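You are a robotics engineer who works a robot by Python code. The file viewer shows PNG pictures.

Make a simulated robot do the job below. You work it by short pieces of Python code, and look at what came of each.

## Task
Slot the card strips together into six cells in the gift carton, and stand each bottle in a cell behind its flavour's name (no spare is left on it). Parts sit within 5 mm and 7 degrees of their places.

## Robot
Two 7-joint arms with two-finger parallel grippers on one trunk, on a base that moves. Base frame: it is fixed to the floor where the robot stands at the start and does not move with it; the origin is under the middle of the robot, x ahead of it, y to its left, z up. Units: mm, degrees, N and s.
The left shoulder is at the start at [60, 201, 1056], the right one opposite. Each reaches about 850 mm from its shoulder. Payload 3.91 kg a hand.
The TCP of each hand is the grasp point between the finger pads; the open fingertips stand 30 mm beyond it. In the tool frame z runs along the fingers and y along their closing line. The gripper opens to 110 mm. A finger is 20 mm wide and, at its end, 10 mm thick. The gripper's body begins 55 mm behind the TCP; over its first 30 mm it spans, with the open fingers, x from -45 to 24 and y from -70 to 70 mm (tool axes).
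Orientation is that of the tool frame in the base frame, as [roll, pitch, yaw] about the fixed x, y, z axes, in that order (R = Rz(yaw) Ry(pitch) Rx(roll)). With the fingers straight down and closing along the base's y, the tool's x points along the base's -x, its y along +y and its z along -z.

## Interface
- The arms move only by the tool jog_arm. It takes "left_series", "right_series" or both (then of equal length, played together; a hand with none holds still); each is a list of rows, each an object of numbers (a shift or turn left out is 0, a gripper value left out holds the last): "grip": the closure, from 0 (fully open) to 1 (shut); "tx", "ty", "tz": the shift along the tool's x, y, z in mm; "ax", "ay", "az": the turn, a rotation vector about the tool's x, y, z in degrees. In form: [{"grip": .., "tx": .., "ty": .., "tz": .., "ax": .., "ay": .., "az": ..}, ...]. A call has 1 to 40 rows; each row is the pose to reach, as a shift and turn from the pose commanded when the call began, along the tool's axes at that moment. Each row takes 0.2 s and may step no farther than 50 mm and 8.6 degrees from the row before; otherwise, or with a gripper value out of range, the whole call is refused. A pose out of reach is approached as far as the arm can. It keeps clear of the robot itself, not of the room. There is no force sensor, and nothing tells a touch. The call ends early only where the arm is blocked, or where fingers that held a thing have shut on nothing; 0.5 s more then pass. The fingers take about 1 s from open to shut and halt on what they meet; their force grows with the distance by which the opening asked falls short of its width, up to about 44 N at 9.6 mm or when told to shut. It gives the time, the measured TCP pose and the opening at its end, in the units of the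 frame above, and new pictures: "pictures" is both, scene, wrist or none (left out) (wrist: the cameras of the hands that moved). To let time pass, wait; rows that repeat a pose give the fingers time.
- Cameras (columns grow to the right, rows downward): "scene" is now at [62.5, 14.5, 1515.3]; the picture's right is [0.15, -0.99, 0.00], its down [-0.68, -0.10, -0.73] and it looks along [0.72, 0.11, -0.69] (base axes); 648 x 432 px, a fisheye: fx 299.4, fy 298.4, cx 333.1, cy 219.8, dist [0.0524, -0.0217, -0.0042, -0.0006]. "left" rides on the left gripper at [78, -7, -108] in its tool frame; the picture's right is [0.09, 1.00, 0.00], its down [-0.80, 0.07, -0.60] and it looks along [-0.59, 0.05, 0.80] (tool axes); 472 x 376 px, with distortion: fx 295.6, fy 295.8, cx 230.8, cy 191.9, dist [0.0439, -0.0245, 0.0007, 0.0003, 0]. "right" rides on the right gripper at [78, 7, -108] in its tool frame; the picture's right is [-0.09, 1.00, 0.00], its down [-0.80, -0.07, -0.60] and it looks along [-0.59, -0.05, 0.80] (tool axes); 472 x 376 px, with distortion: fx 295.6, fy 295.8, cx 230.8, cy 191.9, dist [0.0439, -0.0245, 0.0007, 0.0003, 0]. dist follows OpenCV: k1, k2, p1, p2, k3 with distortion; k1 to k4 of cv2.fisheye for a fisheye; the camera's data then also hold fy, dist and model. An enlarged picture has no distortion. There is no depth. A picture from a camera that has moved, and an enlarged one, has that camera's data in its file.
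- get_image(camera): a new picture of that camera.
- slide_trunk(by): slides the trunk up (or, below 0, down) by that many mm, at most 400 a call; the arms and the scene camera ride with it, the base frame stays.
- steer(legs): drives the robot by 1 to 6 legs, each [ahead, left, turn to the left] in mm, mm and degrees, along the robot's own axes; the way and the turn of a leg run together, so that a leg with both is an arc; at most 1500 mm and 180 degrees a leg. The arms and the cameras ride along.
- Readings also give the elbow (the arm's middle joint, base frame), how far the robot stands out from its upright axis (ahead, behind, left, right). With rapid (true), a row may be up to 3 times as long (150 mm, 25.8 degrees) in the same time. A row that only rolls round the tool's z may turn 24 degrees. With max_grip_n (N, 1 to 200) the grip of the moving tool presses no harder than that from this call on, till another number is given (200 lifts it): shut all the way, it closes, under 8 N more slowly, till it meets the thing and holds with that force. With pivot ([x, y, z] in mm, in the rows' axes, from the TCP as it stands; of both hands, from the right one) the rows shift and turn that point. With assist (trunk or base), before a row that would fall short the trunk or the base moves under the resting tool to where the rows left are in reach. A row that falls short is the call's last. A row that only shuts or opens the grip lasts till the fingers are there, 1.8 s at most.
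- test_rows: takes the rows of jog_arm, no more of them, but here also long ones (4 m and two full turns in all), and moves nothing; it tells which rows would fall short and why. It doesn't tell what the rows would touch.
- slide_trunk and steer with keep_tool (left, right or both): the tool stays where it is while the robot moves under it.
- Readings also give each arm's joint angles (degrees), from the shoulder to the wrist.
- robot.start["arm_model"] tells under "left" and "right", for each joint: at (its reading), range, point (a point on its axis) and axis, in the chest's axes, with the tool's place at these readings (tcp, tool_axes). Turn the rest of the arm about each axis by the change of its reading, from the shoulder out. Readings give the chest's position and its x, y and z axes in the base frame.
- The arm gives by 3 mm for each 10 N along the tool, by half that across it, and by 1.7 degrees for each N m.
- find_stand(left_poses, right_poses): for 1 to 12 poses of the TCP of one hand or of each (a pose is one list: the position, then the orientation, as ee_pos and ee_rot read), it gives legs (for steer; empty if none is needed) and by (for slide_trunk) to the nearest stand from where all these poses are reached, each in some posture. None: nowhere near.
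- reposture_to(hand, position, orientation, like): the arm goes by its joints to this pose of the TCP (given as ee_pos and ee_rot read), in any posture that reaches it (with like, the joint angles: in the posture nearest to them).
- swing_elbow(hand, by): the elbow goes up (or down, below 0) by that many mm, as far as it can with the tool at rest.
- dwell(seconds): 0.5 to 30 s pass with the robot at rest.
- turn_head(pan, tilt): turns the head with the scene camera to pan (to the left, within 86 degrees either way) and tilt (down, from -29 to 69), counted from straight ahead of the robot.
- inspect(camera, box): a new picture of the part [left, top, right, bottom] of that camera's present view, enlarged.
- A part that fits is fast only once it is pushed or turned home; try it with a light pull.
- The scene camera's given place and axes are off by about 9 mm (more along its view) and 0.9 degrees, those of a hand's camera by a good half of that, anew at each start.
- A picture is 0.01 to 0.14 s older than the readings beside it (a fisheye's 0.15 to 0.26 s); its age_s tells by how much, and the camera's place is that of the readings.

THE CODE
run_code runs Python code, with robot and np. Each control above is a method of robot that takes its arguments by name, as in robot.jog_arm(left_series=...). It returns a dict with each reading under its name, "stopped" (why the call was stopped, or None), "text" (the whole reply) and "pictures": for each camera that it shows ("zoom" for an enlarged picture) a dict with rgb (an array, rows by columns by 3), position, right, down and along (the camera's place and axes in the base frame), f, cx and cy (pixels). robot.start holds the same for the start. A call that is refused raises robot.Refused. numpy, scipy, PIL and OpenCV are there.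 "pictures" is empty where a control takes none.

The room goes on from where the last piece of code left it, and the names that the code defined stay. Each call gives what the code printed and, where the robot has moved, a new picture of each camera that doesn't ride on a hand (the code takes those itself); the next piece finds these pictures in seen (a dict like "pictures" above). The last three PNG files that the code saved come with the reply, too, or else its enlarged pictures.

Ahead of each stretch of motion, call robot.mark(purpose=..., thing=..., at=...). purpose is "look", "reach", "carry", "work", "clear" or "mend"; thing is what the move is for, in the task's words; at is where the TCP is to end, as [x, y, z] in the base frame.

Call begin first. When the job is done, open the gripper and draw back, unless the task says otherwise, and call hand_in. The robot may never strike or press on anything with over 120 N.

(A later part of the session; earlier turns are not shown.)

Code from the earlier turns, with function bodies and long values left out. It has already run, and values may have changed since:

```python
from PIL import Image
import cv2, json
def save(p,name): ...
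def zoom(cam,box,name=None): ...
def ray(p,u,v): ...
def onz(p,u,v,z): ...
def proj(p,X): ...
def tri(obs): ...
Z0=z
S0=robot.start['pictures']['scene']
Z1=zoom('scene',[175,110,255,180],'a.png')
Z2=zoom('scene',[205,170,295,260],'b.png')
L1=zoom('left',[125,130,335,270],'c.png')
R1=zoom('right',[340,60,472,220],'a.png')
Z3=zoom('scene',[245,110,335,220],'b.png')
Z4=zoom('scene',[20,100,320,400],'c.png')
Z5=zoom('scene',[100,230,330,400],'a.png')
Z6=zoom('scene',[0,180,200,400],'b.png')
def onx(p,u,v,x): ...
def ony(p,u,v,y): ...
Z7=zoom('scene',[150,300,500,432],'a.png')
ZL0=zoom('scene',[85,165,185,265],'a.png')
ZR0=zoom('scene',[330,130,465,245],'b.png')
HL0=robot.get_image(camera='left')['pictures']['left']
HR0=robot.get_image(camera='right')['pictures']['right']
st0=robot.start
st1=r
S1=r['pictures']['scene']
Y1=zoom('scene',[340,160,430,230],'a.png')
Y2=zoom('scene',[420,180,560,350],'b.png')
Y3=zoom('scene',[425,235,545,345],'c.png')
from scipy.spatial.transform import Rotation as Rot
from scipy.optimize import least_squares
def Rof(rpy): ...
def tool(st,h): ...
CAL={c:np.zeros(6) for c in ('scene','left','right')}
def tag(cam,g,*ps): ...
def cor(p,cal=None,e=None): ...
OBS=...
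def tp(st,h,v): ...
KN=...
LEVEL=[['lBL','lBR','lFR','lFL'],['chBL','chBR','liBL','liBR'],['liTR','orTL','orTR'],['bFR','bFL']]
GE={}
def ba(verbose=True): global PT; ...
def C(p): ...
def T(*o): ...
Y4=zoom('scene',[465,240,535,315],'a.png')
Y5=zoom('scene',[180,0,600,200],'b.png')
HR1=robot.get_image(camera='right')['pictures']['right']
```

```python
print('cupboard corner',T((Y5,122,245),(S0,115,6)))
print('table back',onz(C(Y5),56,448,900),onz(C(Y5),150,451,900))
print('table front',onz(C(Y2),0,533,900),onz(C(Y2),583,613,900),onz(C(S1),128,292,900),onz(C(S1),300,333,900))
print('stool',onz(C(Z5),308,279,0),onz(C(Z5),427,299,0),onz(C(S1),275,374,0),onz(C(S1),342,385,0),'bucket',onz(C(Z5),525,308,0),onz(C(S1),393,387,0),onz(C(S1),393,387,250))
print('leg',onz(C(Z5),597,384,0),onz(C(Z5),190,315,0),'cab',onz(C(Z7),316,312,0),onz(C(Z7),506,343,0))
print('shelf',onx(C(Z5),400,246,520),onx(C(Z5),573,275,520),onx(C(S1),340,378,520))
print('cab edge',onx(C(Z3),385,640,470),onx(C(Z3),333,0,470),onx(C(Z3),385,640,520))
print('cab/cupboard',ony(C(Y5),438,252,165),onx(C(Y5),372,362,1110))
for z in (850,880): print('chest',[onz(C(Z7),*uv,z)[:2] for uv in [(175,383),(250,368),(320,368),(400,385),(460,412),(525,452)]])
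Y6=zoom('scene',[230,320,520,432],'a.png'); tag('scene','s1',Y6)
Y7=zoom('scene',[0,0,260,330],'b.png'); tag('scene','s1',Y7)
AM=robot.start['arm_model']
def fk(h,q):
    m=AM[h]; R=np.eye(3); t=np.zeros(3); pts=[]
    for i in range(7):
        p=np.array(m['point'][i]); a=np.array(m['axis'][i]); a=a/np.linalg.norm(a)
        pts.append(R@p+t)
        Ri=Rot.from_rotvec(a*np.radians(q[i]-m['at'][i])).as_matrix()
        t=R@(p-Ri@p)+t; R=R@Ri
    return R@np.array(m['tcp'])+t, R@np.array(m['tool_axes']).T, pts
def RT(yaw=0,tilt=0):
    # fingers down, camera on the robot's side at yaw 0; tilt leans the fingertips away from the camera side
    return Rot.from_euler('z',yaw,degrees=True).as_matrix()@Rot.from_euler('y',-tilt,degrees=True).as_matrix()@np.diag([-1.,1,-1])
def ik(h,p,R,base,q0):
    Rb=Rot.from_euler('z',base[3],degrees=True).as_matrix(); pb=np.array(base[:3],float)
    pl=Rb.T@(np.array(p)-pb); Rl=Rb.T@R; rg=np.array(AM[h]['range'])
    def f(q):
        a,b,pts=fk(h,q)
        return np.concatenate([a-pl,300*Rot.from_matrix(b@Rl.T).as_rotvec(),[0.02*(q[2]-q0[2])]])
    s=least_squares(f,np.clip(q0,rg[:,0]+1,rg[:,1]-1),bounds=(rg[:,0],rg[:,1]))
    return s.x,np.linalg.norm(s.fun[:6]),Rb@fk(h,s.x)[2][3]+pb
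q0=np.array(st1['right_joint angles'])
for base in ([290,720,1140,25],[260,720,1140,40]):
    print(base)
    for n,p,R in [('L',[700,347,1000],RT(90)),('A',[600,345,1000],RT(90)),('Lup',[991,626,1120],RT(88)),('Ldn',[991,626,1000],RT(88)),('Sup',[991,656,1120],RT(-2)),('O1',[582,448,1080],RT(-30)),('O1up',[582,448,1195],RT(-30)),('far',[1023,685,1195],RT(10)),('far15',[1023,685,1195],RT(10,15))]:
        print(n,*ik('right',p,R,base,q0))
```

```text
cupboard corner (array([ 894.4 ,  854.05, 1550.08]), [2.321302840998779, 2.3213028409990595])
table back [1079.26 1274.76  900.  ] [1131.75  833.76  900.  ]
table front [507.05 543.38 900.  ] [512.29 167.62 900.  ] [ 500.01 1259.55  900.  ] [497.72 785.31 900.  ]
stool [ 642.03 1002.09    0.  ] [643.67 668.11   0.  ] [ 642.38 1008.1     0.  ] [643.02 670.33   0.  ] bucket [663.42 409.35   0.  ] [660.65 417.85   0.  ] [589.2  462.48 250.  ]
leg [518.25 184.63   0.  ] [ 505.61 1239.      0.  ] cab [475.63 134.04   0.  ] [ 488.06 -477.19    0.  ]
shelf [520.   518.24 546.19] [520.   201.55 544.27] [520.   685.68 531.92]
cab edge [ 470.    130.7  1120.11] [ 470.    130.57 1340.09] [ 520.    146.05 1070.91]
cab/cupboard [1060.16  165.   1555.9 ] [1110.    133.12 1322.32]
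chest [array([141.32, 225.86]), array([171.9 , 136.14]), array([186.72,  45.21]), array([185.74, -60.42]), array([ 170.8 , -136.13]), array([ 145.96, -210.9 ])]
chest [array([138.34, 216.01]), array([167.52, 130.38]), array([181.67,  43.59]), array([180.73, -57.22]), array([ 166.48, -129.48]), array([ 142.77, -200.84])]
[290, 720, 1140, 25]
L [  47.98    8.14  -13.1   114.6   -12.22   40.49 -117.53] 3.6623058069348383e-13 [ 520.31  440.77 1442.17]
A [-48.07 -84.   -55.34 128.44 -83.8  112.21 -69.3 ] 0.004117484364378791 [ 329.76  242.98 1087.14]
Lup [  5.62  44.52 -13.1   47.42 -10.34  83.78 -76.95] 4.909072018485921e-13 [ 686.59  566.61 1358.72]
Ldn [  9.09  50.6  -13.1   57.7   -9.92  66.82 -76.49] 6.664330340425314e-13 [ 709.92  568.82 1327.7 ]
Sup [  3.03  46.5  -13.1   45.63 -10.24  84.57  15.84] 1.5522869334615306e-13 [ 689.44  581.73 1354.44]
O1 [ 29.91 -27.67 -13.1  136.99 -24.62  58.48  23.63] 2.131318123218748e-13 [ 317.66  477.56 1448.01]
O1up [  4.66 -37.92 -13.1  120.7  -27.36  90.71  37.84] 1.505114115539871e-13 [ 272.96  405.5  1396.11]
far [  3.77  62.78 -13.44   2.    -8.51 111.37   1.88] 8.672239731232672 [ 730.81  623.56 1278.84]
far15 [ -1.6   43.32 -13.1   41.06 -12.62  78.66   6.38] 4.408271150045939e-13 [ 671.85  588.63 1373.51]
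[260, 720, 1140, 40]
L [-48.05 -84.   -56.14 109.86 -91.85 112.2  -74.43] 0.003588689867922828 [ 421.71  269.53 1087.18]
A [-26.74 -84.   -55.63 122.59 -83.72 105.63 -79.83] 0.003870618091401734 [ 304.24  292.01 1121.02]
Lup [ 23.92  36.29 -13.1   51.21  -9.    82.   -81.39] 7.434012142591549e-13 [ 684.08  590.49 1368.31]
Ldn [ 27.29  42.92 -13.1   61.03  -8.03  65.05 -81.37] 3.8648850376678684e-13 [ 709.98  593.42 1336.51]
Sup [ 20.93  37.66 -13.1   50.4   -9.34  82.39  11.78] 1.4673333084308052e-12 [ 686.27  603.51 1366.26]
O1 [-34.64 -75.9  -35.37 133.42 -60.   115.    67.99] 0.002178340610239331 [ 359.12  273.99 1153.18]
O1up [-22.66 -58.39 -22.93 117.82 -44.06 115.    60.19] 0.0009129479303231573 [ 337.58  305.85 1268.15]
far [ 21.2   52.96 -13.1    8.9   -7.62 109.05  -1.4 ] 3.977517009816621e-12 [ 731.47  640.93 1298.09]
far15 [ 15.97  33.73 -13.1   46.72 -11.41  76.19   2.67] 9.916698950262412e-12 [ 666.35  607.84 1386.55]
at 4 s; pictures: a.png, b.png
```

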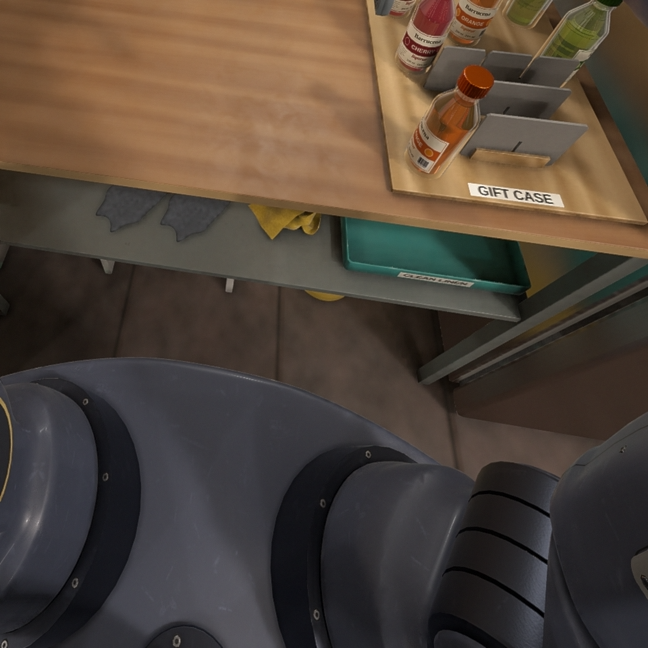

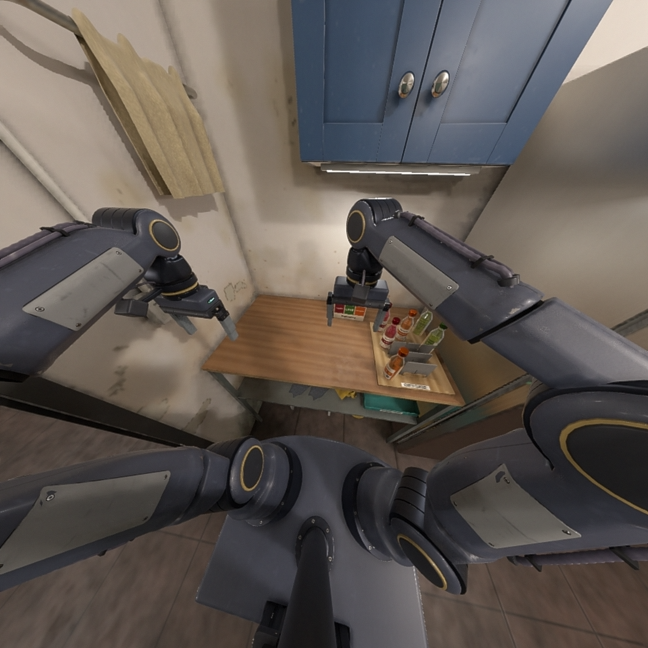

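```python
ST=st1; GR={'left':0.,'right':0.}
def prof(u,a=0.3):
    u=np.clip(u,0,1); v=1/(1-a)
    ramp=lambda x: v*(x/2-a/(2*np.pi)*np.sin(np.pi*x/a))
    return ramp(u) if u<a else (1-ramp(1-u) if u>1-a else v*(u-a/2))
def plan(h,segs,start=None):
    # segs: dict(p,R,v speed,ov overlap s,w opening,T)
    p0,R0=start or tool(ST,h); p,R,g=p0,R0,GR[h]; t=0; S=[]
    for s in segs:
        p2=np.array(s.get('p',p),float); R2=s.get('R',R); g2=1-s['w']/110 if 'w' in s else g
        rv=Rot.from_matrix(R2@R.T).as_rotvec(); d=np.linalg.norm(p2-p); an=np.degrees(np.linalg.norm(rv))
        Tc=max(d/s.get('v',220),an/s.get('wv',40)); ta=min(0.6,max(Tc,0.2)); T=max(Tc+ta,s.get('T',0.4))
        t0=max(0,t-s.get('ov',0)); S.append((t0,T,min(.5,ta/T),p2-p,rv,g2-g)); t=max(t,t0+T); p,R,g=p2,R2,g2
    n=int(np.ceil(t/0.2-1e-6)); rows=[];poses=[]
    for k in range(1,n+1):
        tt=t*k/n; p=p0.copy();R=R0.copy();g=GR[h]
        for t0,T,a,dp,rv,dg in S:
            u=prof((tt-t0)/T,a); p=p+dp*u; R=Rot.from_rotvec(rv*u).as_matrix()@R; g+=dg*np.clip((tt-t0)/T/0.7,0,1)
        d=R0.T@(p-p0); a=np.degrees(Rot.from_matrix(R0.T@R).as_rotvec())
        rows.append(dict(grip=float(np.clip(g,0,1)),tx=float(d[0]),ty=float(d[1]),tz=float(d[2]),ax=float(a[0]),ay=float(a[1]),az=float(a[2]))); poses.append((p,R))
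    return rows,poses
def show(h='right'):
    print('t',ST['time'],'stopped',ST['stopped'],'pos',ST[h+'_ee_pos'],'rot',ST[h+'_ee_rot'],'w',ST[h+'_width'],'q',ST[h+'_joint angles'],'elbow',ST[h+'_elbow'],'chest',ST['chest position'])
def go(segs,h='right',start=None,**kw):
    global ST
    rows,poses=plan(h,segs,start)
    ST=robot.jog_arm(**{h+'_series':rows},**kw); GR[h]=rows[-1]['grip']; show(h)
    if ST['stopped']: print(ST['text'])
    return ST
def test(segs,h='right',start=None):
    rows,poses=plan(h,segs,start); print(len(rows),robot.test_rows(**{h+'_series':rows})['text']); return poses
NG=[1]
def newg(): NG[0]+=1
def pic(cam,name=None):
    p=robot.get_image(camera=cam)['pictures'][cam]; tag(cam,cam[0]+str(NG[0]),p)
    if name: save(p,name)
    return p
def zm(cam,box,name=None):
    p=zoom(cam,box,name); tag(cam,cam[0]+str(NG[0]),p); return p
segs=[dict(p=[480,500,1225],R=RT(80),w=32)]
test(segs)
robot.mark(purpose='reach',thing='long card strip',at=[480,500,1225])
go(segs); newg(); st2=ST; print(ST['text'])
H2=pic('right','a.png')
```

```text
14 every row is in reach
t 8.2 stopped None pos [481.0, 499.2, 1225.4] rot [179.8, 0.0, -100.3] w 32.1 q [-38.8, -0.3, -9.0, 89.4, -17.6, 100.8, -52.6] elbow [207.4, 356.9, 1371.7] chest [153.4, 678.1, 1056.6]
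time: 8.2
left_ee_pos: [453.8, 1007.0, 1236.6]
left_ee_rot: [-180.0, -0.1, 179.2]
left_width: 110.1
left_joint angles: [14.5, -11.8, 12.4, 87.4, -17.9, 102.8, -6.5]
left_elbow: [149.6, 976.2, 1373.2]
right_ee_pos: [481.0, 499.2, 1225.4]
right_ee_rot: [179.8, 0.0, -100.3]
right_width: 32.1
right_joint angles: [-38.8, -0.3, -9.0, 89.4, -17.6, 100.8, -52.6]
right_elbow: [207.4, 356.9, 1371.7]
right joints allow a turn about the tool's z of: [220.0, -120.0]
trunk travel left (down, up): [-500.0, 90.0]
robot x, y, heading: [152.4, 679.5, -0.9]
stands out: [389.0, 287.0, 403.0, 394.0]
chest position: [153.4, 678.1, 1056.6]
chest axes: [[0.9999, -0.0144, -0.0007], [0.0144, 0.9999, -0.0002], [0.0007, 0.0002, 1.0]]
head pan, tilt: [8.4, 43.3]
at 8 s; pictures: scene, a.png
```

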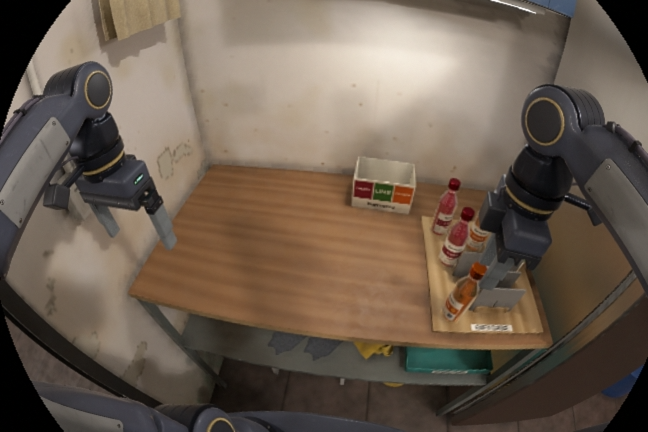

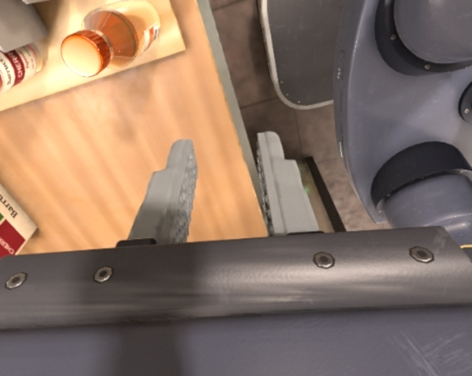

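```python
H2z=zm('right',[180,0,400,230],'a.png')
X1=zm('scene',[345,148,425,222],'b.png')
X2=zm('scene',[425,170,505,275],'c.png')
for z in (200,300): print('base',z,[onz(C(H2),*uv,z)[:2] for uv in [(258,3),(266,55),(274,90),(292,109),(333,103)]])
for z in (850,880,): print('chest',z,[onz(C(H2),*uv,z)[:2] for uv in [(356,0),(345,60),(343,120),(355,175),(380,222)]])
for z in (700,760,): print('chest low',z,[onz(C(H2),*uv,z)[:2] for uv in [(343,0),(335,60),(335,120),(350,175),(375,222)]])
print('edge',[onz(C(H2),*uv,900)[:2] for uv in [(197,0),(228,105),(258,205)]])
```

```text
base 200 [array([395.61, 536.96]), array([400.55, 694.87]), array([395.01, 823.15]), array([339.86, 915.56]), array([183.2, 935. ])]
base 300 [array([401.33, 527.23]), array([405.84, 671.23]), array([400.79, 788.22]), array([350.49, 872.49]), array([207.63, 890.21])]
chest 850 [array([303.24, 506.68]), array([320.45, 580.96]), array([327.38, 678.98]), array([310.12, 801.61]), array([260.96, 943.69])]
chest 880 [array([312.96, 501.72]), array([329.11, 571.41]), array([335.61, 663.38]), array([319.42, 778.43]), array([273.3 , 911.72])]
chest low 700 [array([276.92, 525.12]), array([296.25, 623.23]), array([303.47, 752.1 ]), array([275.81, 914.12]), array([ 212.93, 1099.77])]
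chest low 760 [array([294.27, 515.81]), array([311.78, 604.65]), array([318.31, 721.35]), array([293.26, 868.07]), array([ 236.32, 1036.19])]
edge [array([507.18, 445.96]), array([506.01, 581.99]), array([503.7 , 783.96])]
at 8 s; pictures: a.png, b.png, c.png
```

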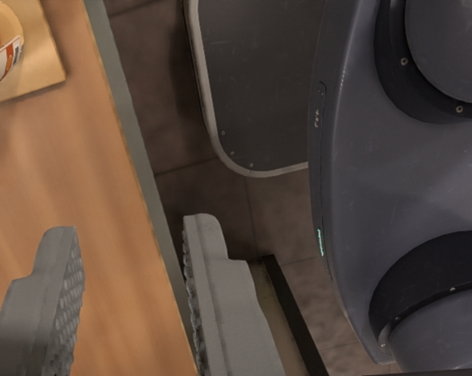

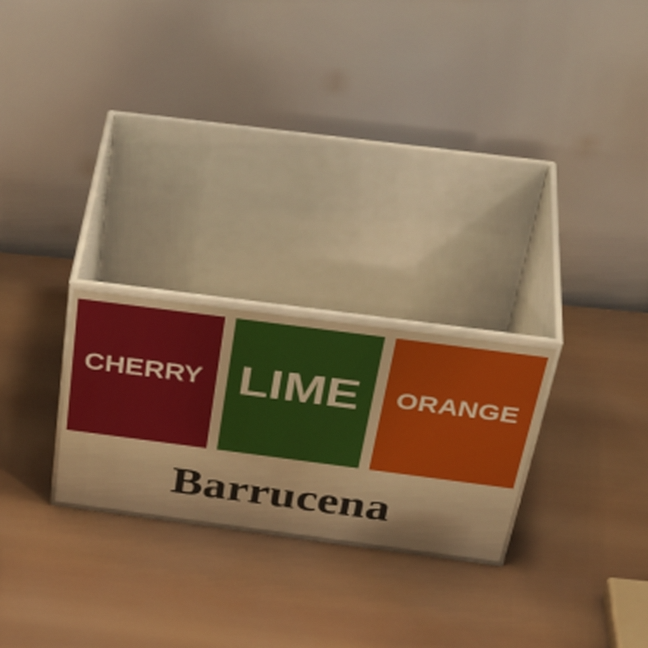

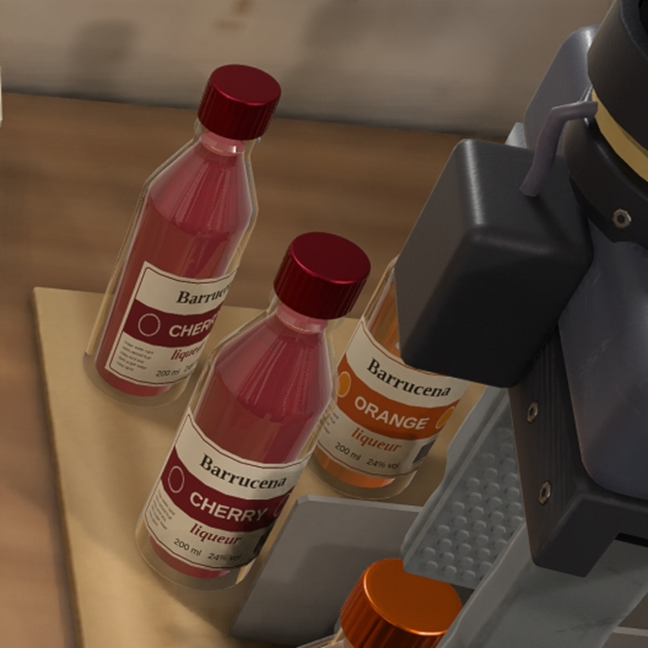

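```python
print(T((S0,31,67),(S1,102,42)),T((S0,77,42),(S1,181,17)))
print([ony(C(Y7),*uv,1200) for uv in [(0,0),(75,18),(190,88),(160,197),(224,193)]],[ony(C(Y7),*uv,1250) for uv in [(0,130),(85,212)]])
print('capC2',T((Z0,317,121),(X2,243,81)))
print('L2 bottom',onz(C(Y2),298,186,915),'L2 cap', onz(C(Z3),351,153,1088))
for a,b in [((85,285),(69,281)),((399,321),(563,344)),((501,220),(556,161)),((210,186),(108,110))]: print(T((Z1,*a),(X1,*b)))
q0=np.array(st1['right_joint angles']);qq=np.array([20,10,-13,90,-10,70,0.])
for base in ([278,680,1140,18],):
    print(base)
    for n,p,R in [('L',[700,347,1000],RT(90)),('A',[600,345,1000],RT(90)),('Aup',[600,345,1200],RT(90)),('Lup',[991,626,1120],RT(88)),('Ldn',[991,626,1000],RT(88)),('Sup',[991,656,1120],RT(-2)),('O1',[582,448,1080],RT(-30)),('O1up',[582,448,1195],RT(-30)),('O1t',[582,448,1080],RT(-30,20)),('O1tup',[582,448,1195],RT(-30,20)),('near',[960,565,1195],RT(10)),('far20',[1023,685,1195],RT(10,20)),('L1',[752,246,1080],RT(-40,20))]:
        print(n,*ik('right',p,R,base,qq))
```

```text
(array([ 748.4 , 1269.63, 1462.89]), [2.3358439786249496, 2.3358439786251806]) (array([ 947.19, 1177.62, 1467.59]), [1.6405593010684936, 1.6405593010682455])
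[array([ 620.83, 1200.  , 1678.68]), array([ 719.49, 1200.  , 1702.95]), array([ 972.21, 1200.  , 1697.11]), array([ 692.73, 1200.  , 1465.11]), array([ 969.77, 1200.  , 1461.04])] [array([ 536.86, 1250.  , 1554.24]), array([ 552.58, 1250.  , 1447.24])]
capC2 (array([ 857.72,  455.22, 1088.89]), [0.2956731532614331, 0.2956731532617727])
L2 bottom [874.47 248.16 915.  ] L2 cap [ 868.85  249.82 1088.  ]
(array([ 932.67,  717.03, 1006.97]), [0.2321771185811193, 0.23217711858106246])
(array([ 924.73,  537.25, 1008.05]), [0.6741875860158095, 0.6741875860158834])
(array([1045.95,  532.87, 1008.02]), [0.054144290410807025, 0.05414429041098134])
(array([1054.14,  712.29, 1007.36]), [0.2617377648930556, 0.2617377648928458])
[278, 680, 1140, 18]
L [  29.41   11.7   -13.    115.28  -18.77   41.26 -100.96] 2.676027958951156e-13 [ 497.95  386.22 1439.45]
A [  38.34   -1.05  -13.    131.63  -22.17   35.53 -106.78] 3.0528380390342433e-13 [ 426.36  397.48 1458.82]
Aup [  16.74  -23.46  -13.    110.59  -22.82   82.71 -100.11] 2.7216509652187167e-13 [ 295.34  399.44 1444.5 ]
Lup [ -2.67  59.96 -13.    25.49  -8.83  93.85 -74.47] 4.920542297798149e-13 [ 688.35  553.26 1303.99]
Ldn [ -0.22  63.1  -13.    40.5   -8.71  75.24 -73.44] 1.6550233111226336e-13 [ 698.96  550.24 1284.41]
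Sup [ -4.53  63.76 -13.    19.75  -8.5   96.62  17.74] 2.708362440853061e-13 [ 692.73  571.98 1288.97]
O1 [  2.73 -19.18 -13.   136.45 -27.59  59.85  46.35] 7.764919376441032e-13 [ 323.11  372.11 1441.65]
O1up [-16.4  -27.87 -13.   120.27 -26.04  89.02  53.9 ] 2.380724455111539e-13 [ 296.79  321.66 1405.28]
O1t [-13.85 -29.29 -13.   147.54 -50.54  58.02  74.2 ] 3.6329239013365277e-13 [ 286.34  324.66 1403.2 ]
O1tup [-42.18 -37.35 -13.   129.53 -44.58  93.79  77.43] 3.11827515297451e-13 [ 320.3   248.25 1345.03]
near [ -1.69  47.42 -13.    32.97 -10.5   97.78  -0.63] 1.6061533246943836e-13 [ 655.04  514.72 1357.69]
far20 [-10.14  55.46 -13.    26.81 -12.67  79.54   9.17] 1.21774987474293e-11 [ 663.11  571.91 1337.2 ]
L1 [ 34.57   5.2  -13.   105.62 -25.13  36.57  24.84] 1.6592388842566223e-11 [ 461.    388.26 1450.31]
at 8 s; pictures: none, as the robot has not moved
```

```python
robot.mark(purpose='reach',thing='long card strip',at=[644,625,1310])
ST=robot.slide_trunk(by=85); show()
ST=robot.steer(legs=[[124,0,19.5]]); print(ST['text']); newg(); st3=ST
H3=pic('right','a.png'); HL3=pic('left','b.png')
W0=zm('scene',[150,280,520,432],'c.png')
```

```text
t 9.8 stopped None pos [480.6, 500.1, 1310.0] rot [179.8, 0.0, -100.3] w 32.1 q [-37.8, -0.4, -8.1, 89.5, -17.6, 100.7, -52.7] elbow [207.5, 361.0, 1458.7] chest [154.4, 678.2, 1140.1]
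time: 15.3
left_ee_pos: [454.5, 1093.2, 1321.4]
left_ee_rot: [-179.9, -0.1, -164.2]
left_width: 110.1
left_joint angles: [14.3, -11.8, 12.3, 87.3, -18.0, 102.9, -6.4]
left_elbow: [171.2, 979.0, 1459.7]
right_ee_pos: [626.3, 613.1, 1310.0]
right_ee_rot: [179.7, -0.1, -83.6]
right_width: 32.1
right_joint angles: [-37.8, -0.2, -8.1, 89.4, -17.6, 100.7, -52.7]
right_elbow: [401.6, 400.4, 1455.6]
trunk travel left (down, up): [-585.0, 5.0]
robot x, y, heading: [258.9, 692.6, 15.7]
stands out: [390.0, 287.0, 403.0, 394.0]
chest position: [260.4, 692.8, 1140.4]
chest axes: [[0.9624, 0.2715, -0.0008], [-0.2715, 0.9624, -0.0002], [0.0007, 0.0004, 1.0]]
head pan, tilt: [8.4, 43.3]
stopped in leg 1: the robot was blocked (the scanner: something stands in the base's way); the commanded pose is now the measured one
at 15 s; pictures: scene, a.png, b.png, c.png
```

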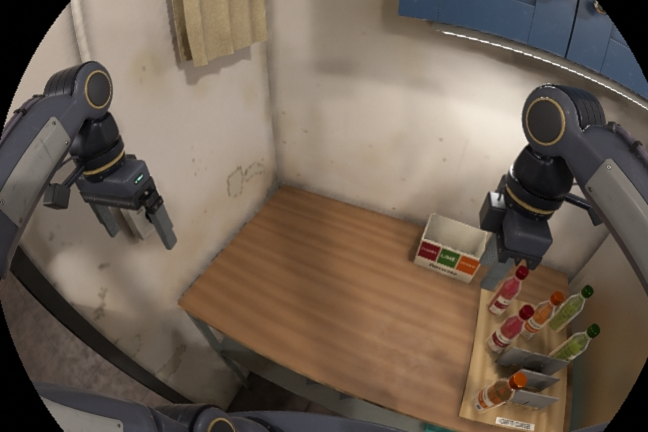

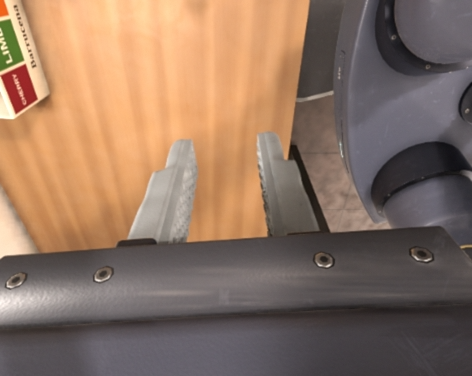

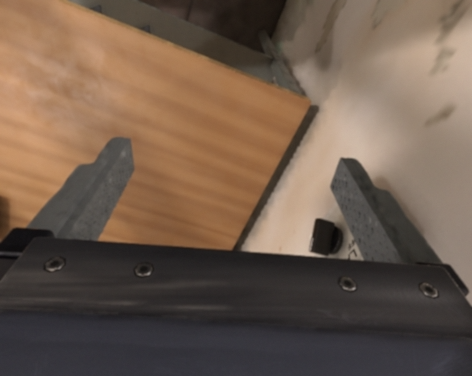

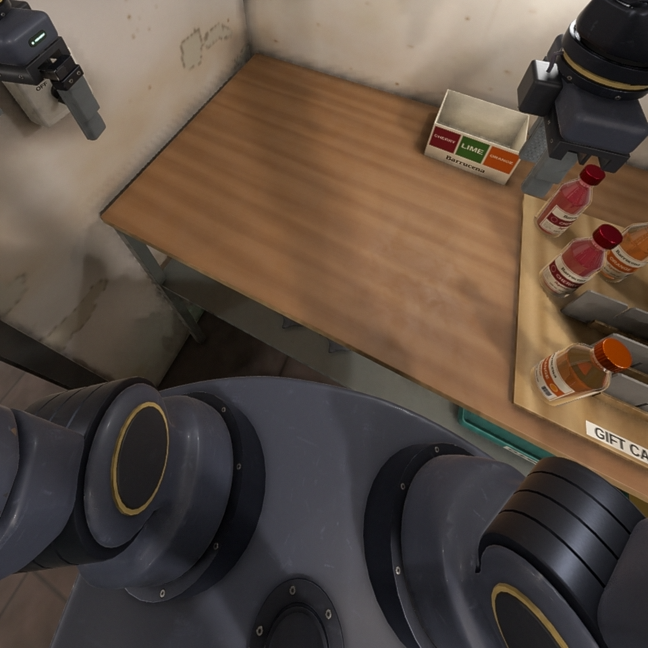

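```python
W1=zm('scene',[408,204,498,292],'a.png')
W2=zm('scene',[488,335,578,420],'b.png')
W3=zm('scene',[470,255,615,420],'c.png')
```

```text
at 15 s; pictures: a.png, b.png, c.png
```

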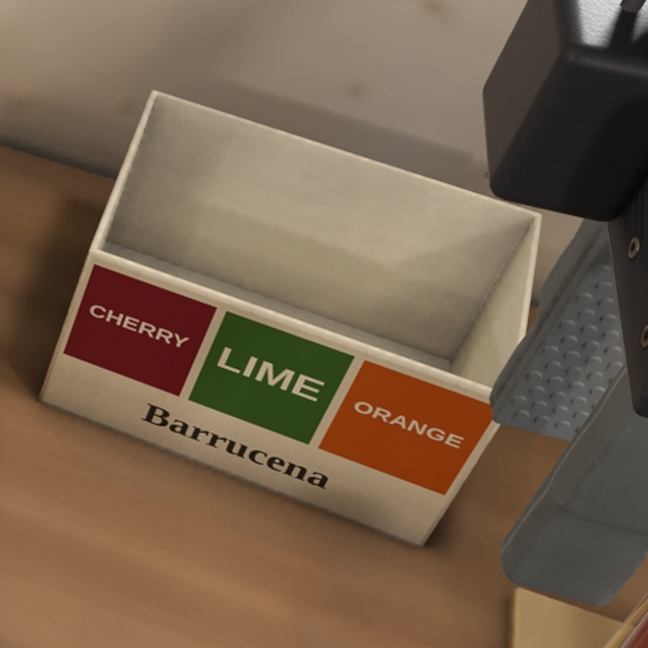

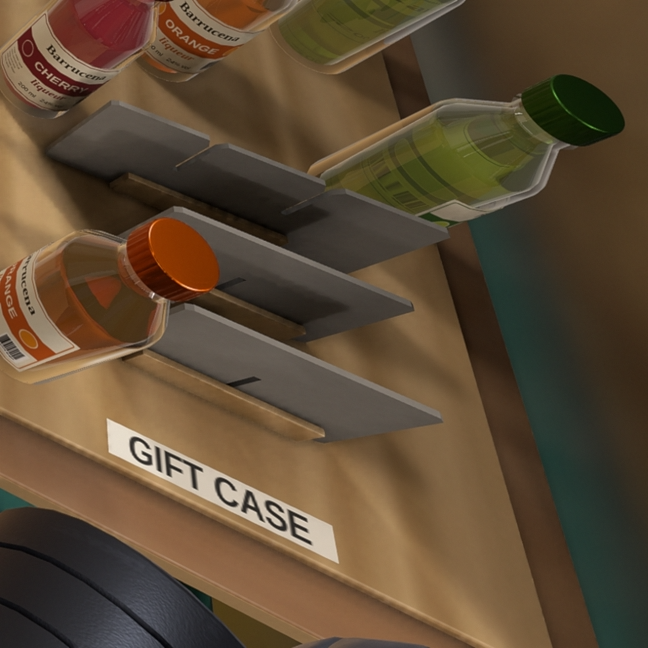

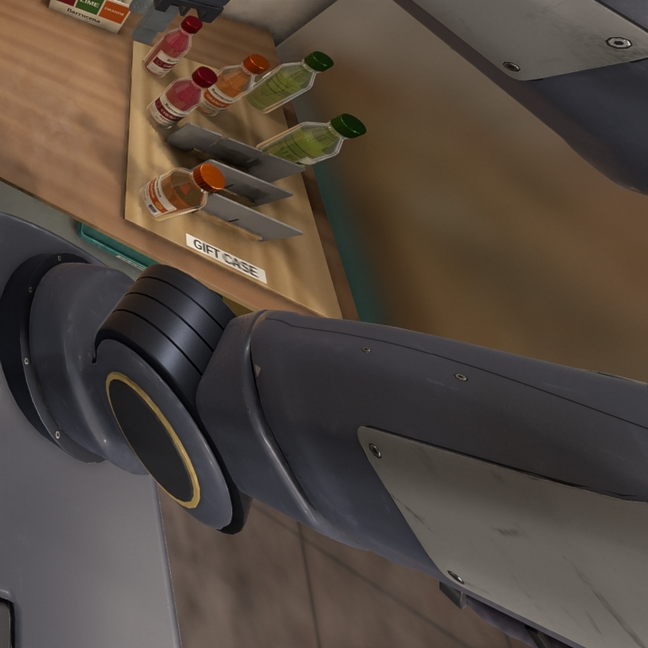

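```python
robot.mark(purpose='look',thing='card strips and gift carton',at=list(ST['right_ee_pos']))
ST=robot.turn_head(pan=-36,tilt=48); show(); newg(); st4=ST
S4=pic('scene')
def box_for(cam,X,half):
    p=robot.get_image(camera=cam)['pictures'][cam]; tag(cam,'x',p)
    u,v=proj(cor(p),X)[0]; Hh,Ww=p['rgb'].shape[:2]
    hv=half if cam=='scene' else half*376/472
    return [max(0,round(u-half)),max(0,round(v-hv)),min(Ww,round(u+half)),min(Hh,round(v+hv))]
def zat(cam,X,half,name=None): return zm(cam,box_for(cam,X,half),name)
V1=zat('scene',[975,625,965],42,'a.png')
V2=zat('scene',[625,345,950],48,'b.png')
V3=zat('scene',[740,350,1010],85,'c.png')
print(V1['f'],V2['f'],V3['f'],V1['position'])
```

```text
t 16.8 stopped None pos [626.3, 613.1, 1310.0] rot [179.7, 0.0, -83.6] w 32.1 q [-37.8, -0.2, -8.1, 89.4, -17.6, 100.7, -52.7] elbow [401.6, 400.4, 1455.6] chest [260.4, 692.8, 1140.4]
2148.7 1838.3 1044.2 [ 314.2  654.5 1592.7]
at 17 s; pictures: scene, a.png, b.png, c.png
```

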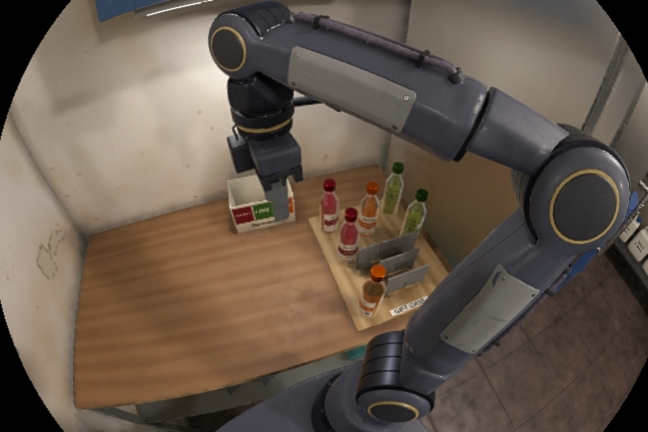

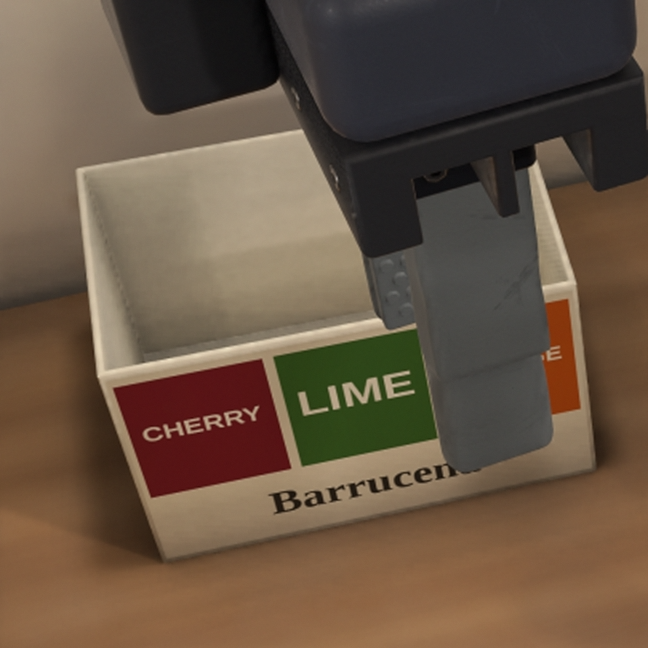

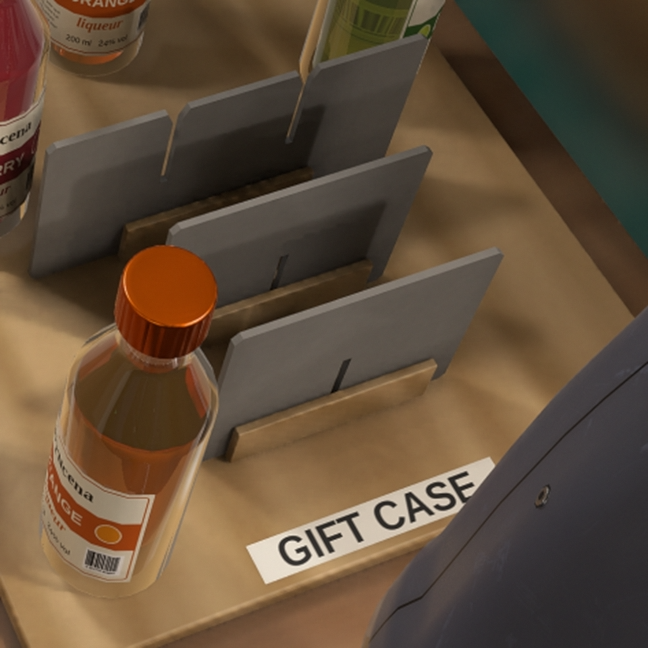

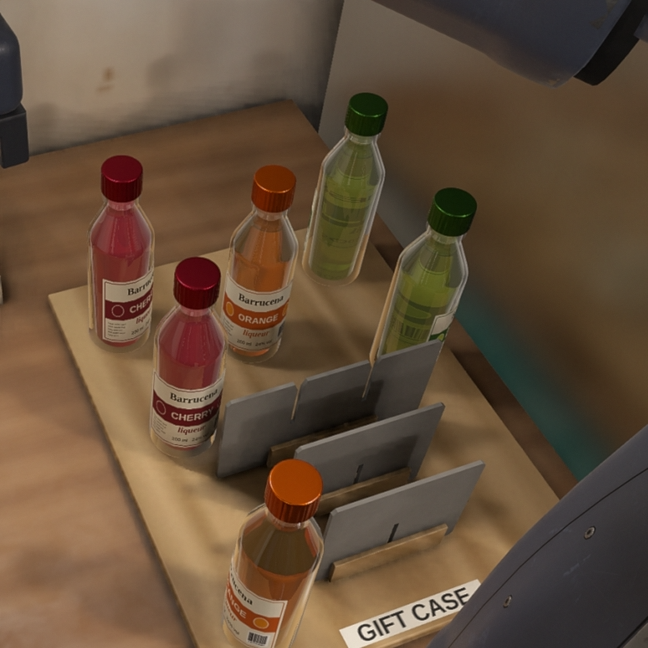

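```python
from scipy.ndimage import map_coordinates, gaussian_filter1d
def edge_off(p,uv,n,rad=4):
    s=np.arange(-rad,rad+.01,.25); img=p['rgb'].astype(float); t=np.array([-n[1],n[0]]); pr=0
    for k in (-1,0,1):
        xy=uv[None]+s[:,None]*n[None]+k*t
        pr=pr+np.stack([map_coordinates(img[...,c],[xy[:,1],xy[:,0]],order=1,mode='nearest') for c in range(3)],1)/3
    g=gaussian_filter1d(pr.mean(1),3,order=1,mode='nearest')
    return s,g
def refine(p,uv,X,e1,e2,sign,rad=4):
    # corner with edges along e1,e2; sign +1: the inside is brighter
    c=cor(p); o=proj(c,X)[0]; sh=np.array(uv,float)-o; A=[];b=[]
    for ea,eb in ((e1,e2),(e2,e1)):
        d=proj(c,X+10*np.array(ea))[0]-o; L=np.linalg.norm(d); d/=L; n=np.array([-d[1],d[0]])
        if n@(proj(c,X+10*np.array(eb))[0]-o)<0:n=-n
        offs=[]
        for k in np.linspace(max(5,.3*L),max(9,1.2*L),8):
            s,g=edge_off(p,o+sh+k*d,n,rad); offs.append(s[np.argmax(sign*g)])
        A.append(n); b.append(np.mean(np.sort(offs)[1:-1]))
    return np.array(uv,float)+np.linalg.solve(A,b)
def add(p,**kw):
    for n,(u,v) in kw.items():
        OBS[n]=[o for o in OBS.get(n,[]) if o[0] is not p]+[(p,u,v)]
add(W1,chTL=(94,264),chTR=(216,309),chBR=(181,396),chBL=(63,353),liTL=(225,312),liTR=(353,358),liBR=(309,444),liBL=(188,399),orTL=(363,361),orBL=(318,447),orBR=(444,494),rFL=(89,249),rBL=(152,90),rBR=(542,214),cFLb=(40,400),cFRb=(424,546))
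add(V1,chTL=(113,388),chTR=(262,359),chBR=(291,468),chBL=(151,497),liTL=(273,357),liBL=(302,466),orTR=(568,298),orBR=(580,409),rFL=(97,375),rBL=(76,169),rFR=(577,284),cFLb=(164,562),cFRb=(596,469))
add(X1,chTL=(78,299),chTR=(225,316),chBR=(207,447),chBL=(67,429),liTL=(236,318),liTR=(385,337),liBR=(358,468),liBL=(217,449),orTL=(397,338),orTR=(548,357),orBR=(515,488),orBL=(369,469),rFL=(69,281),rFR=(563,344),rBR=(556,161),rBL=(108,110),cFLb=(52,504),cFRb=(504,564))
add(Z1,chTL=(95,296),chTR=(188,308),liTL=(196,309),rFL=(85,285),rFR=(399,321),rBR=(501,220),rBL=(210,186))
add(W2,lBL=(107,418),lFL=(108,453),lFR=(339,563),lBR=(332,526),slotA=(258,378),slotB=(242,280))
add(V2,lBL=(246,547),lFL=(265,583),lBR=(489,457),slotA=(347,360),slotB=(285,256))
add(Y4,slotA=(282,471),slotB=(235,340))
add(HR1,bFL=(120,57)); add(H2,bFL=(185,48))
ey=np.array([.04,1,0]);ez=np.array([0,0,1.]);ex=np.array([1.,0,0])
def refine_all():
    for n in OBS:
        if n[:2] in('ch','li','or') and len(n)==4: e1=-ez if n[2]=='T' else ez; e2=-ey if n[3]=='L' else ey; sg=-1
        elif n in('lBL','lBR','lFL','lFR'): e1=-ex if n[1]=='B' else ex; e2=np.array([0,-1. if n[2]=='L' else 1,0]); sg=1
        else: continue
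        X=tri([(cor(p),u,v) for p,u,v in OBS[n]])[0]
        OBS[n]=[(p,*refine(p,(u,v),X,e1,e2,sg,3)) if isinstance(u,int) else (p,u,v) for p,u,v in OBS[n]]
refine_all()
LEVEL=[['lBL','lBR','lFR','lFL'],['chBL','chBR','liBL','liBR','orBL','orBR'],['chTL','chTR','liTL','liTR','orTL','orTR'],['rFL','rFR','rBL','rBR']]
ba(); print(GE)
H4=zm('right',[0,20,130,130],'a.png')
H4f=zm('right',[130,110,330,270],'b.png')
```

```text
{'scene': array([ 5.99, -2.84, 13.49, -0.19,  0.44, -1.32]), 'left': array([-0.51, -2.64, -3.01,  0.41, -0.09, -0.71]), 'right': array([ 1.48,  2.27,  2.13, -0.26,  0.1 ,  0.26])} rms 0.4601035421200282
lBL [559.21 398.51 908.44] [[0.1, -0.1], [0.0, 0.5], [0.3, -0.3], [0.1, 0.1], [-0.3, -0.3]]
lBR [560.87 288.42 908.43] [[0.2, -0.2], [-0.1, 0.5], [0.3, -0.4], [0.1, 0.0], [0.2, 0.2], [-0.4, -0.3]]
lFR [544.88 288.39 908.42] [[0.0, -0.2], [-0.2, 0.3], [0.3, -0.1], [-0.1, 0.2], [0.2, 0.0]]
lFL [543.13 398.49 908.42] [[0.0, -0.2], [-0.0, 0.4], [0.2, -0.1], [0.1, 0.1], [-0.2, -0.3]]
bFR [543.26 192.7  905.34] [[-0.4, 1.5], [-0.0, -0.6], [-1.2, 3.1]]
bFL [537.41 492.28 905.38] [[-0.2, 1.0], [0.4, -0.9], [-0.0, -0.2], [0.2, -0.3], [0.1, 0.3]]
slotA [597.32 344.06 956.3 ] [[-0.2, -0.3], [1.9, -0.0], [-0.3, -0.2], [-0.6, -0.0], [0.0, -1.0], [-0.5, 0.8]]
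chBL [931.35 712.86 939.58] [[0.0, 0.0], [-0.0, -0.2], [0.1, -0.2], [-0.1, 0.4], [0.2, -0.0]]
chBR [929.25 658.29 939.59] [[0.1, 0.0], [-0.0, -0.2], [-0.1, -0.1], [0.0, 0.4], [0.2, -0.1]]
liBL [929.09 654.16 939.58] [[0.0, 0.0], [-0.1, -0.1], [0.1, -0.2], [0.0, 0.3], [0.1, -0.1]]
liBR [926.91 599.84 939.59] [[0.0, 0.1], [-0.1, -0.1], [0.1, 0.0], [-0.0, 0.0]]
liTR [ 926.74  599.85 1002.2 ] [[-0.1, 0.0], [0.1, -0.3], [0.0, -0.0], [-0.0, 0.3]]
orTL [ 926.64  595.73 1002.21] [[0.0, 0.1], [0.0, -0.2], [-0.0, -0.1], [-0.0, 0.2]]
orTR [ 924.69  541.15 1002.21] [[0.1, -0.1], [-0.1, -0.0], [0.2, 0.1], [-0.1, -0.0]]
cFLb [930.93 715.91 901.53] [[0.0, 0.6], [0.1, -0.1], [-0.9, 1.2], [0.2, -0.3], [0.0, -1.5]]
chTL [ 931.27  712.89 1002.2 ] [[0.1, -0.1], [-0.2, 0.2], [0.1, 0.0], [0.0, -0.1]]
chTR [ 929.17  658.31 1002.2 ] [[0.2, -0.3], [-0.0, 0.3], [0.0, -0.0], [-0.0, -0.1]]
liTL [ 929.01  654.17 1002.2 ] [[-0.0, -0.1], [0.0, 0.2], [0.1, -0.0], [0.0, -0.1]]
orBL [926.8  595.74 939.58] [[0.0, 0.0], [-0.0, -0.0]]
orBR [924.79 541.13 939.58] [[0.2, -0.2], [0.1, 0.3], [-0.2, -0.2]]
rFL [ 932.91  716.69 1008.37] [[0.3, 0.0], [-0.1, 0.6], [0.2, -0.1], [-0.4, -2.1]]
rBL [1053.72  711.87 1008.44] [[0.4, -0.5], [-0.3, -0.4], [0.4, 0.7], [-0.6, 0.2]]
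rBR [1046.94  532.49 1008.57] [[-0.0, -0.2], [-0.4, 1.1], [0.8, -0.3]]
cFRb [925.49 536.81 900.51] [[-1.1, 1.0], [1.2, -0.9], [-0.4, -0.5]]
rFR [ 924.99  536.98 1008.51] [[-0.1, -0.3], [-0.0, -0.2], [-0.0, 1.5]]
slotB [645.41 346.57 959.22] [[0.5, -0.5], [-0.8, 0.3], [0.4, 0.2]]
kn [2.1  0.64]
kn [-1.28 -0.23]
kn [-0.67  0.5 ]
kn [ 2.83 -2.67]
{'l0': array([-0.01, -0.04, -0.02,  0.01, -0.  , -0.01]), 'r0': array([ 0.  ,  0.03,  0.01, -0.  , -0.  ,  0.  ]), 's0': array([ 0.04,  0.08,  0.03, -0.03, -0.  ,  0.01]), 's1': array([ 0.12,  0.06, -0.24,  0.  ,  0.05,  0.02]), 'r1': array([ 0.02, -0.02, -0.  ,  0.  ,  0.  ,  0.  ]), 'r2': array([ 0.01,  0.02,  0.01, -0.  ,  0.  , -0.  ]), 's2': array([ 0.03, -0.06,  0.12,  0.01, -0.  ,  0.01]), 's3': array([ 0.07, -0.07, -0.13, -0.  ,  0.02, -0.01]), 's4': array([-0.27, -0.03,  0.24,  0.01, -0.11, -0.04])}
at 17 s; pictures: a.png, b.png
```

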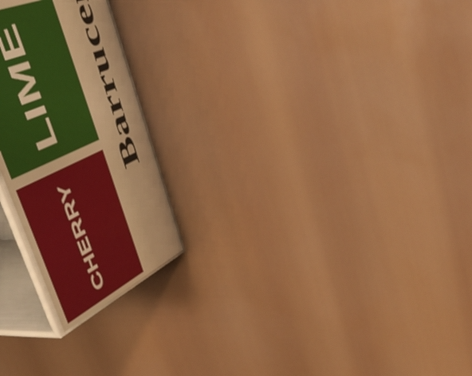

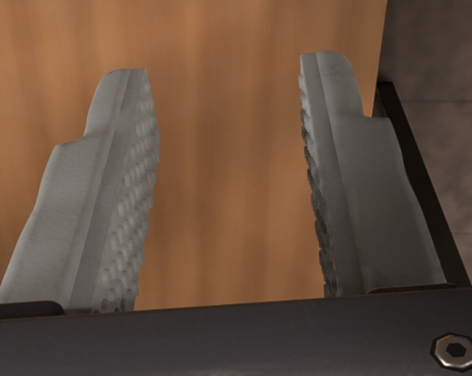

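```python
add(H4,chTR=(16,190),chBR=(103,150),chBL=(145,277),chTL=(67,323),liTL=(11,179),liBL=(98,139))
KN+=[(H4f,146,68,tp(st4,'right',[10,-16.05,30])),(H4f,300,54,tp(st4,'right',[10,16.05,30]))]
refine_all(); ba(False)
for p,u,v,X in KN: print('kn',proj(C(p),X)[0]-[u,v])
print(PT['chTL'],PT['orTR'])
segs=[dict(p=[700,346,1190],R=RT(90)),dict(p=[700,346,1065],ov=.6,v=180)]
test(segs)
def longtest(poses):
    p0,R0=tool(ST,'right'); rows=[]
    for p,R in poses:
        d=R0.T@(np.array(p)-p0); a=np.degrees(Rot.from_matrix(R0.T@R).as_rotvec())
        rows.append(dict(tx=d[0],ty=d[1],tz=d[2],ax=a[0],ay=a[1],az=a[2]))
    print(robot.test_rows(right_series=rows)['text'])
longtest([([700,346,1190],RT(90)),([700,346,995],RT(90)),([700,346,1200],RT(90)),([850,600,1200],RT(88)),([970,625,1110],RT(88)),([989,625,1060],RT(88)),([989,625,990],RT(88)),([989,625,1100],RT(88))])
robot.mark(purpose='reach',thing='long card strip',at=[700,346,995])
go(segs); newg(); st5=ST
H5=pic('right','a.png')
H5z=zm('right',[130,20,330,250],'b.png')
U5=zat('scene',[690,346,1030],50,'c.png')
```

```text
{'scene': array([ 6.45, -3.4 , 13.55, -0.32,  0.41, -1.31]), 'left': array([-0.6 , -2.99, -3.17,  0.48, -0.11, -0.73]), 'right': array([ 0.56, -1.37,  0.98, -0.49,  0.1 ,  0.34])} rms 0.4967666702743168
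kn [ 1.46 -0.11]
kn [-1.86 -0.98]
kn [-0.72  0.01]
kn [ 2.7 -3.2]
kn [ 2.34 -1.86]
kn [-4.   -0.62]
[ 930.19  712.52 1001.11] [ 923.62  540.86 1001.13]
14 every row is in reach
every row is in reach
t 20.1 stopped None pos [702.0, 347.1, 1065.0] rot [179.9, 0.0, -90.1] w 32.1 q [-3.4, 10.3, -43.6, 106.5, -10.7, 53.8, -107.7] elbow [458.0, 423.6, 1454.3] chest [260.6, 692.3, 1140.4]
at 20 s; pictures: scene, a.png, b.png, c.png
```

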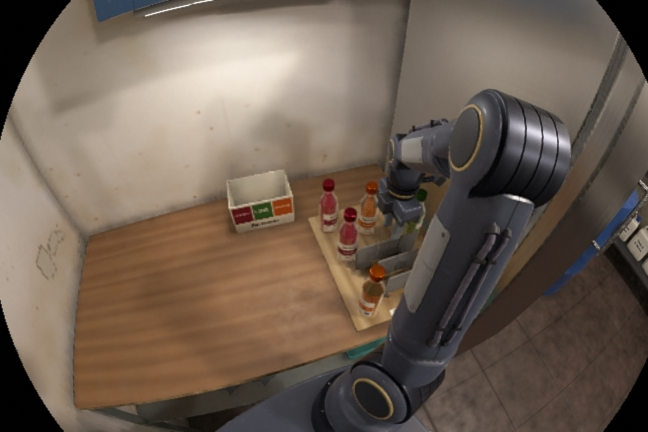

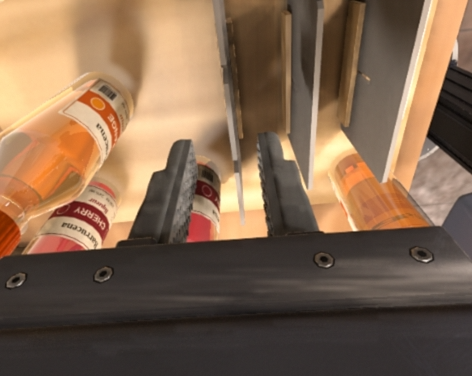

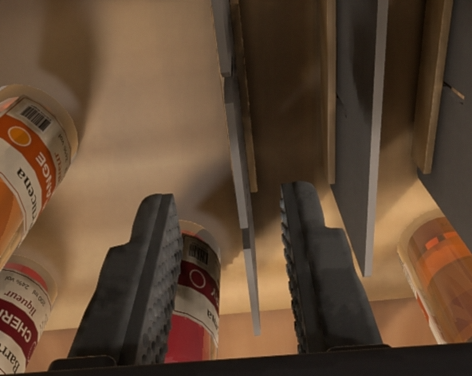

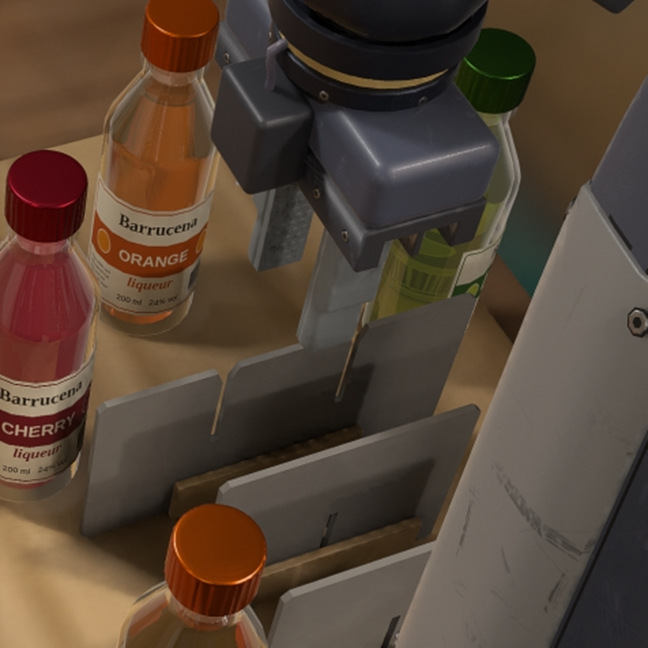

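```python
def crop(p,box,name,k=4,pts=None,lines=None,gain=1.0):
    l,t,r,b=box; im=np.clip(p['rgb'][t:b,l:r].astype(float)*gain,0,255).astype(np.uint8)
    im=cv2.resize(im,None,fx=k,fy=k,interpolation=cv2.INTER_CUBIC)
    tr=lambda uv:(int(round(((uv[0]-l+.5)*k-.5)*16)),int(round(((uv[1]-t+.5)*k-.5)*16)))
    step=10 if k>=5 else (20 if k>=3 else 50)
    for u in range((l//step+1)*step,r,step): x=int((u-l+.5)*k); cv2.line(im,(x,0),(x,6),(255,255,0),1); cv2.putText(im,str(u),(x-12,18),0,.38,(255,255,0),1)
    for v in range((t//step+1)*step,b,step): y=int((v-t+.5)*k); cv2.line(im,(0,y),(6,y),(255,255,0),1); cv2.putText(im,str(v),(8,y+4),0,.38,(255,255,0),1)
    if pts is not None:
        for uv in proj(C(p),pts): cv2.circle(im,tr(uv),24,(0,255,255),-1,cv2.LINE_AA,4)
    for Ls in lines or []:
        uv=proj(C(p),Ls)
        for a,b2 in zip(uv[:-1],uv[1:]): cv2.line(im,tr(a),tr(b2),(0,255,255),1,cv2.LINE_AA,4)
    Image.fromarray(im).save(name)
V5=zat('scene',[975,625,965],42)
H5a=zm('right',[200,0,440,200])
for uv in [(226,104),(238,103),(241,228),(249,227),(244,251),(252,250),(254,335),(260,334),(366,276),(373,276),(378,2),(388,2)]: print(uv,onz(C(H5z),*uv,1002.5))
for uv in [(385,181),(426,1)]: print(uv,onz(C(H5),*uv,1002.5))
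def strip(c,L,yaw=0,lean=0,slots=(),up=True,off=0,H=96,R=None):
    # outline; c = middle of the top edge; local y along the strip
    ch=3; pts=[]
    def edge(z,sl,d):
        o=[(-L/2,z+d*ch),(-L/2+ch,z)]
        for s in sl: o+=[(s-5.3,z),(s-2.3,z+d*5),(s-2.3,z+d*H/2),(s+2.3,z+d*H/2),(s+2.3,z+d*5),(s+5.3,z)]
        return o+[(L/2-ch,z),(L/2,z+d*ch)]
    pts=edge(0,slots if up else (),-1)+edge(-H,() if up else slots,1)[::-1]; pts.append(pts[0])
    if R is None: R=Rot.from_euler('yz',[lean,yaw],degrees=True).as_matrix()
    return np.array([np.array(c)+R@[off,y,z] for y,z in pts])
crop(V2,[0,0,540,480],'a.png',2,lines=[strip([700,345.5,1003],174,0,2,(-30,30),off=-2),strip([650,345.5,1003],115,0,2,(0,),False,off=-2),strip([600,345,1003],115,0,2,(0,),False,off=-2)],gain=1.3)
crop(H5z,[150,0,400,350],'b.png',3,gain=1.6)
crop(V5,[40,60,640,600],'c.png',2)
```

```text
(226, 104) [ 699.82  320.2  1002.5 ]
(238, 103) [ 695.71  320.27 1002.5 ]
(241, 228) [ 699.15  369.35 1002.5 ]
(249, 227) [ 695.92  369.21 1002.5 ]
(244, 251) [ 698.91  380.44 1002.5 ]
(252, 250) [ 695.57  380.28 1002.5 ]
(254, 335) [ 698.32  428.16 1002.5 ]
(260, 334) [ 695.46  427.81 1002.5 ]
(366, 276) [ 647.67  398.58 1002.5 ]
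(373, 276) [ 644.66  398.89 1002.5 ]
(378, 2) [ 650.48  294.4  1002.5 ]
(388, 2) [ 647.45  294.7  1002.5 ]
(385, 181) [ 595.95  396.78 1002.5 ]
(426, 1) [ 599.4  291.3 1002.5]
at 20 s; pictures: a.png, b.png, c.png
```

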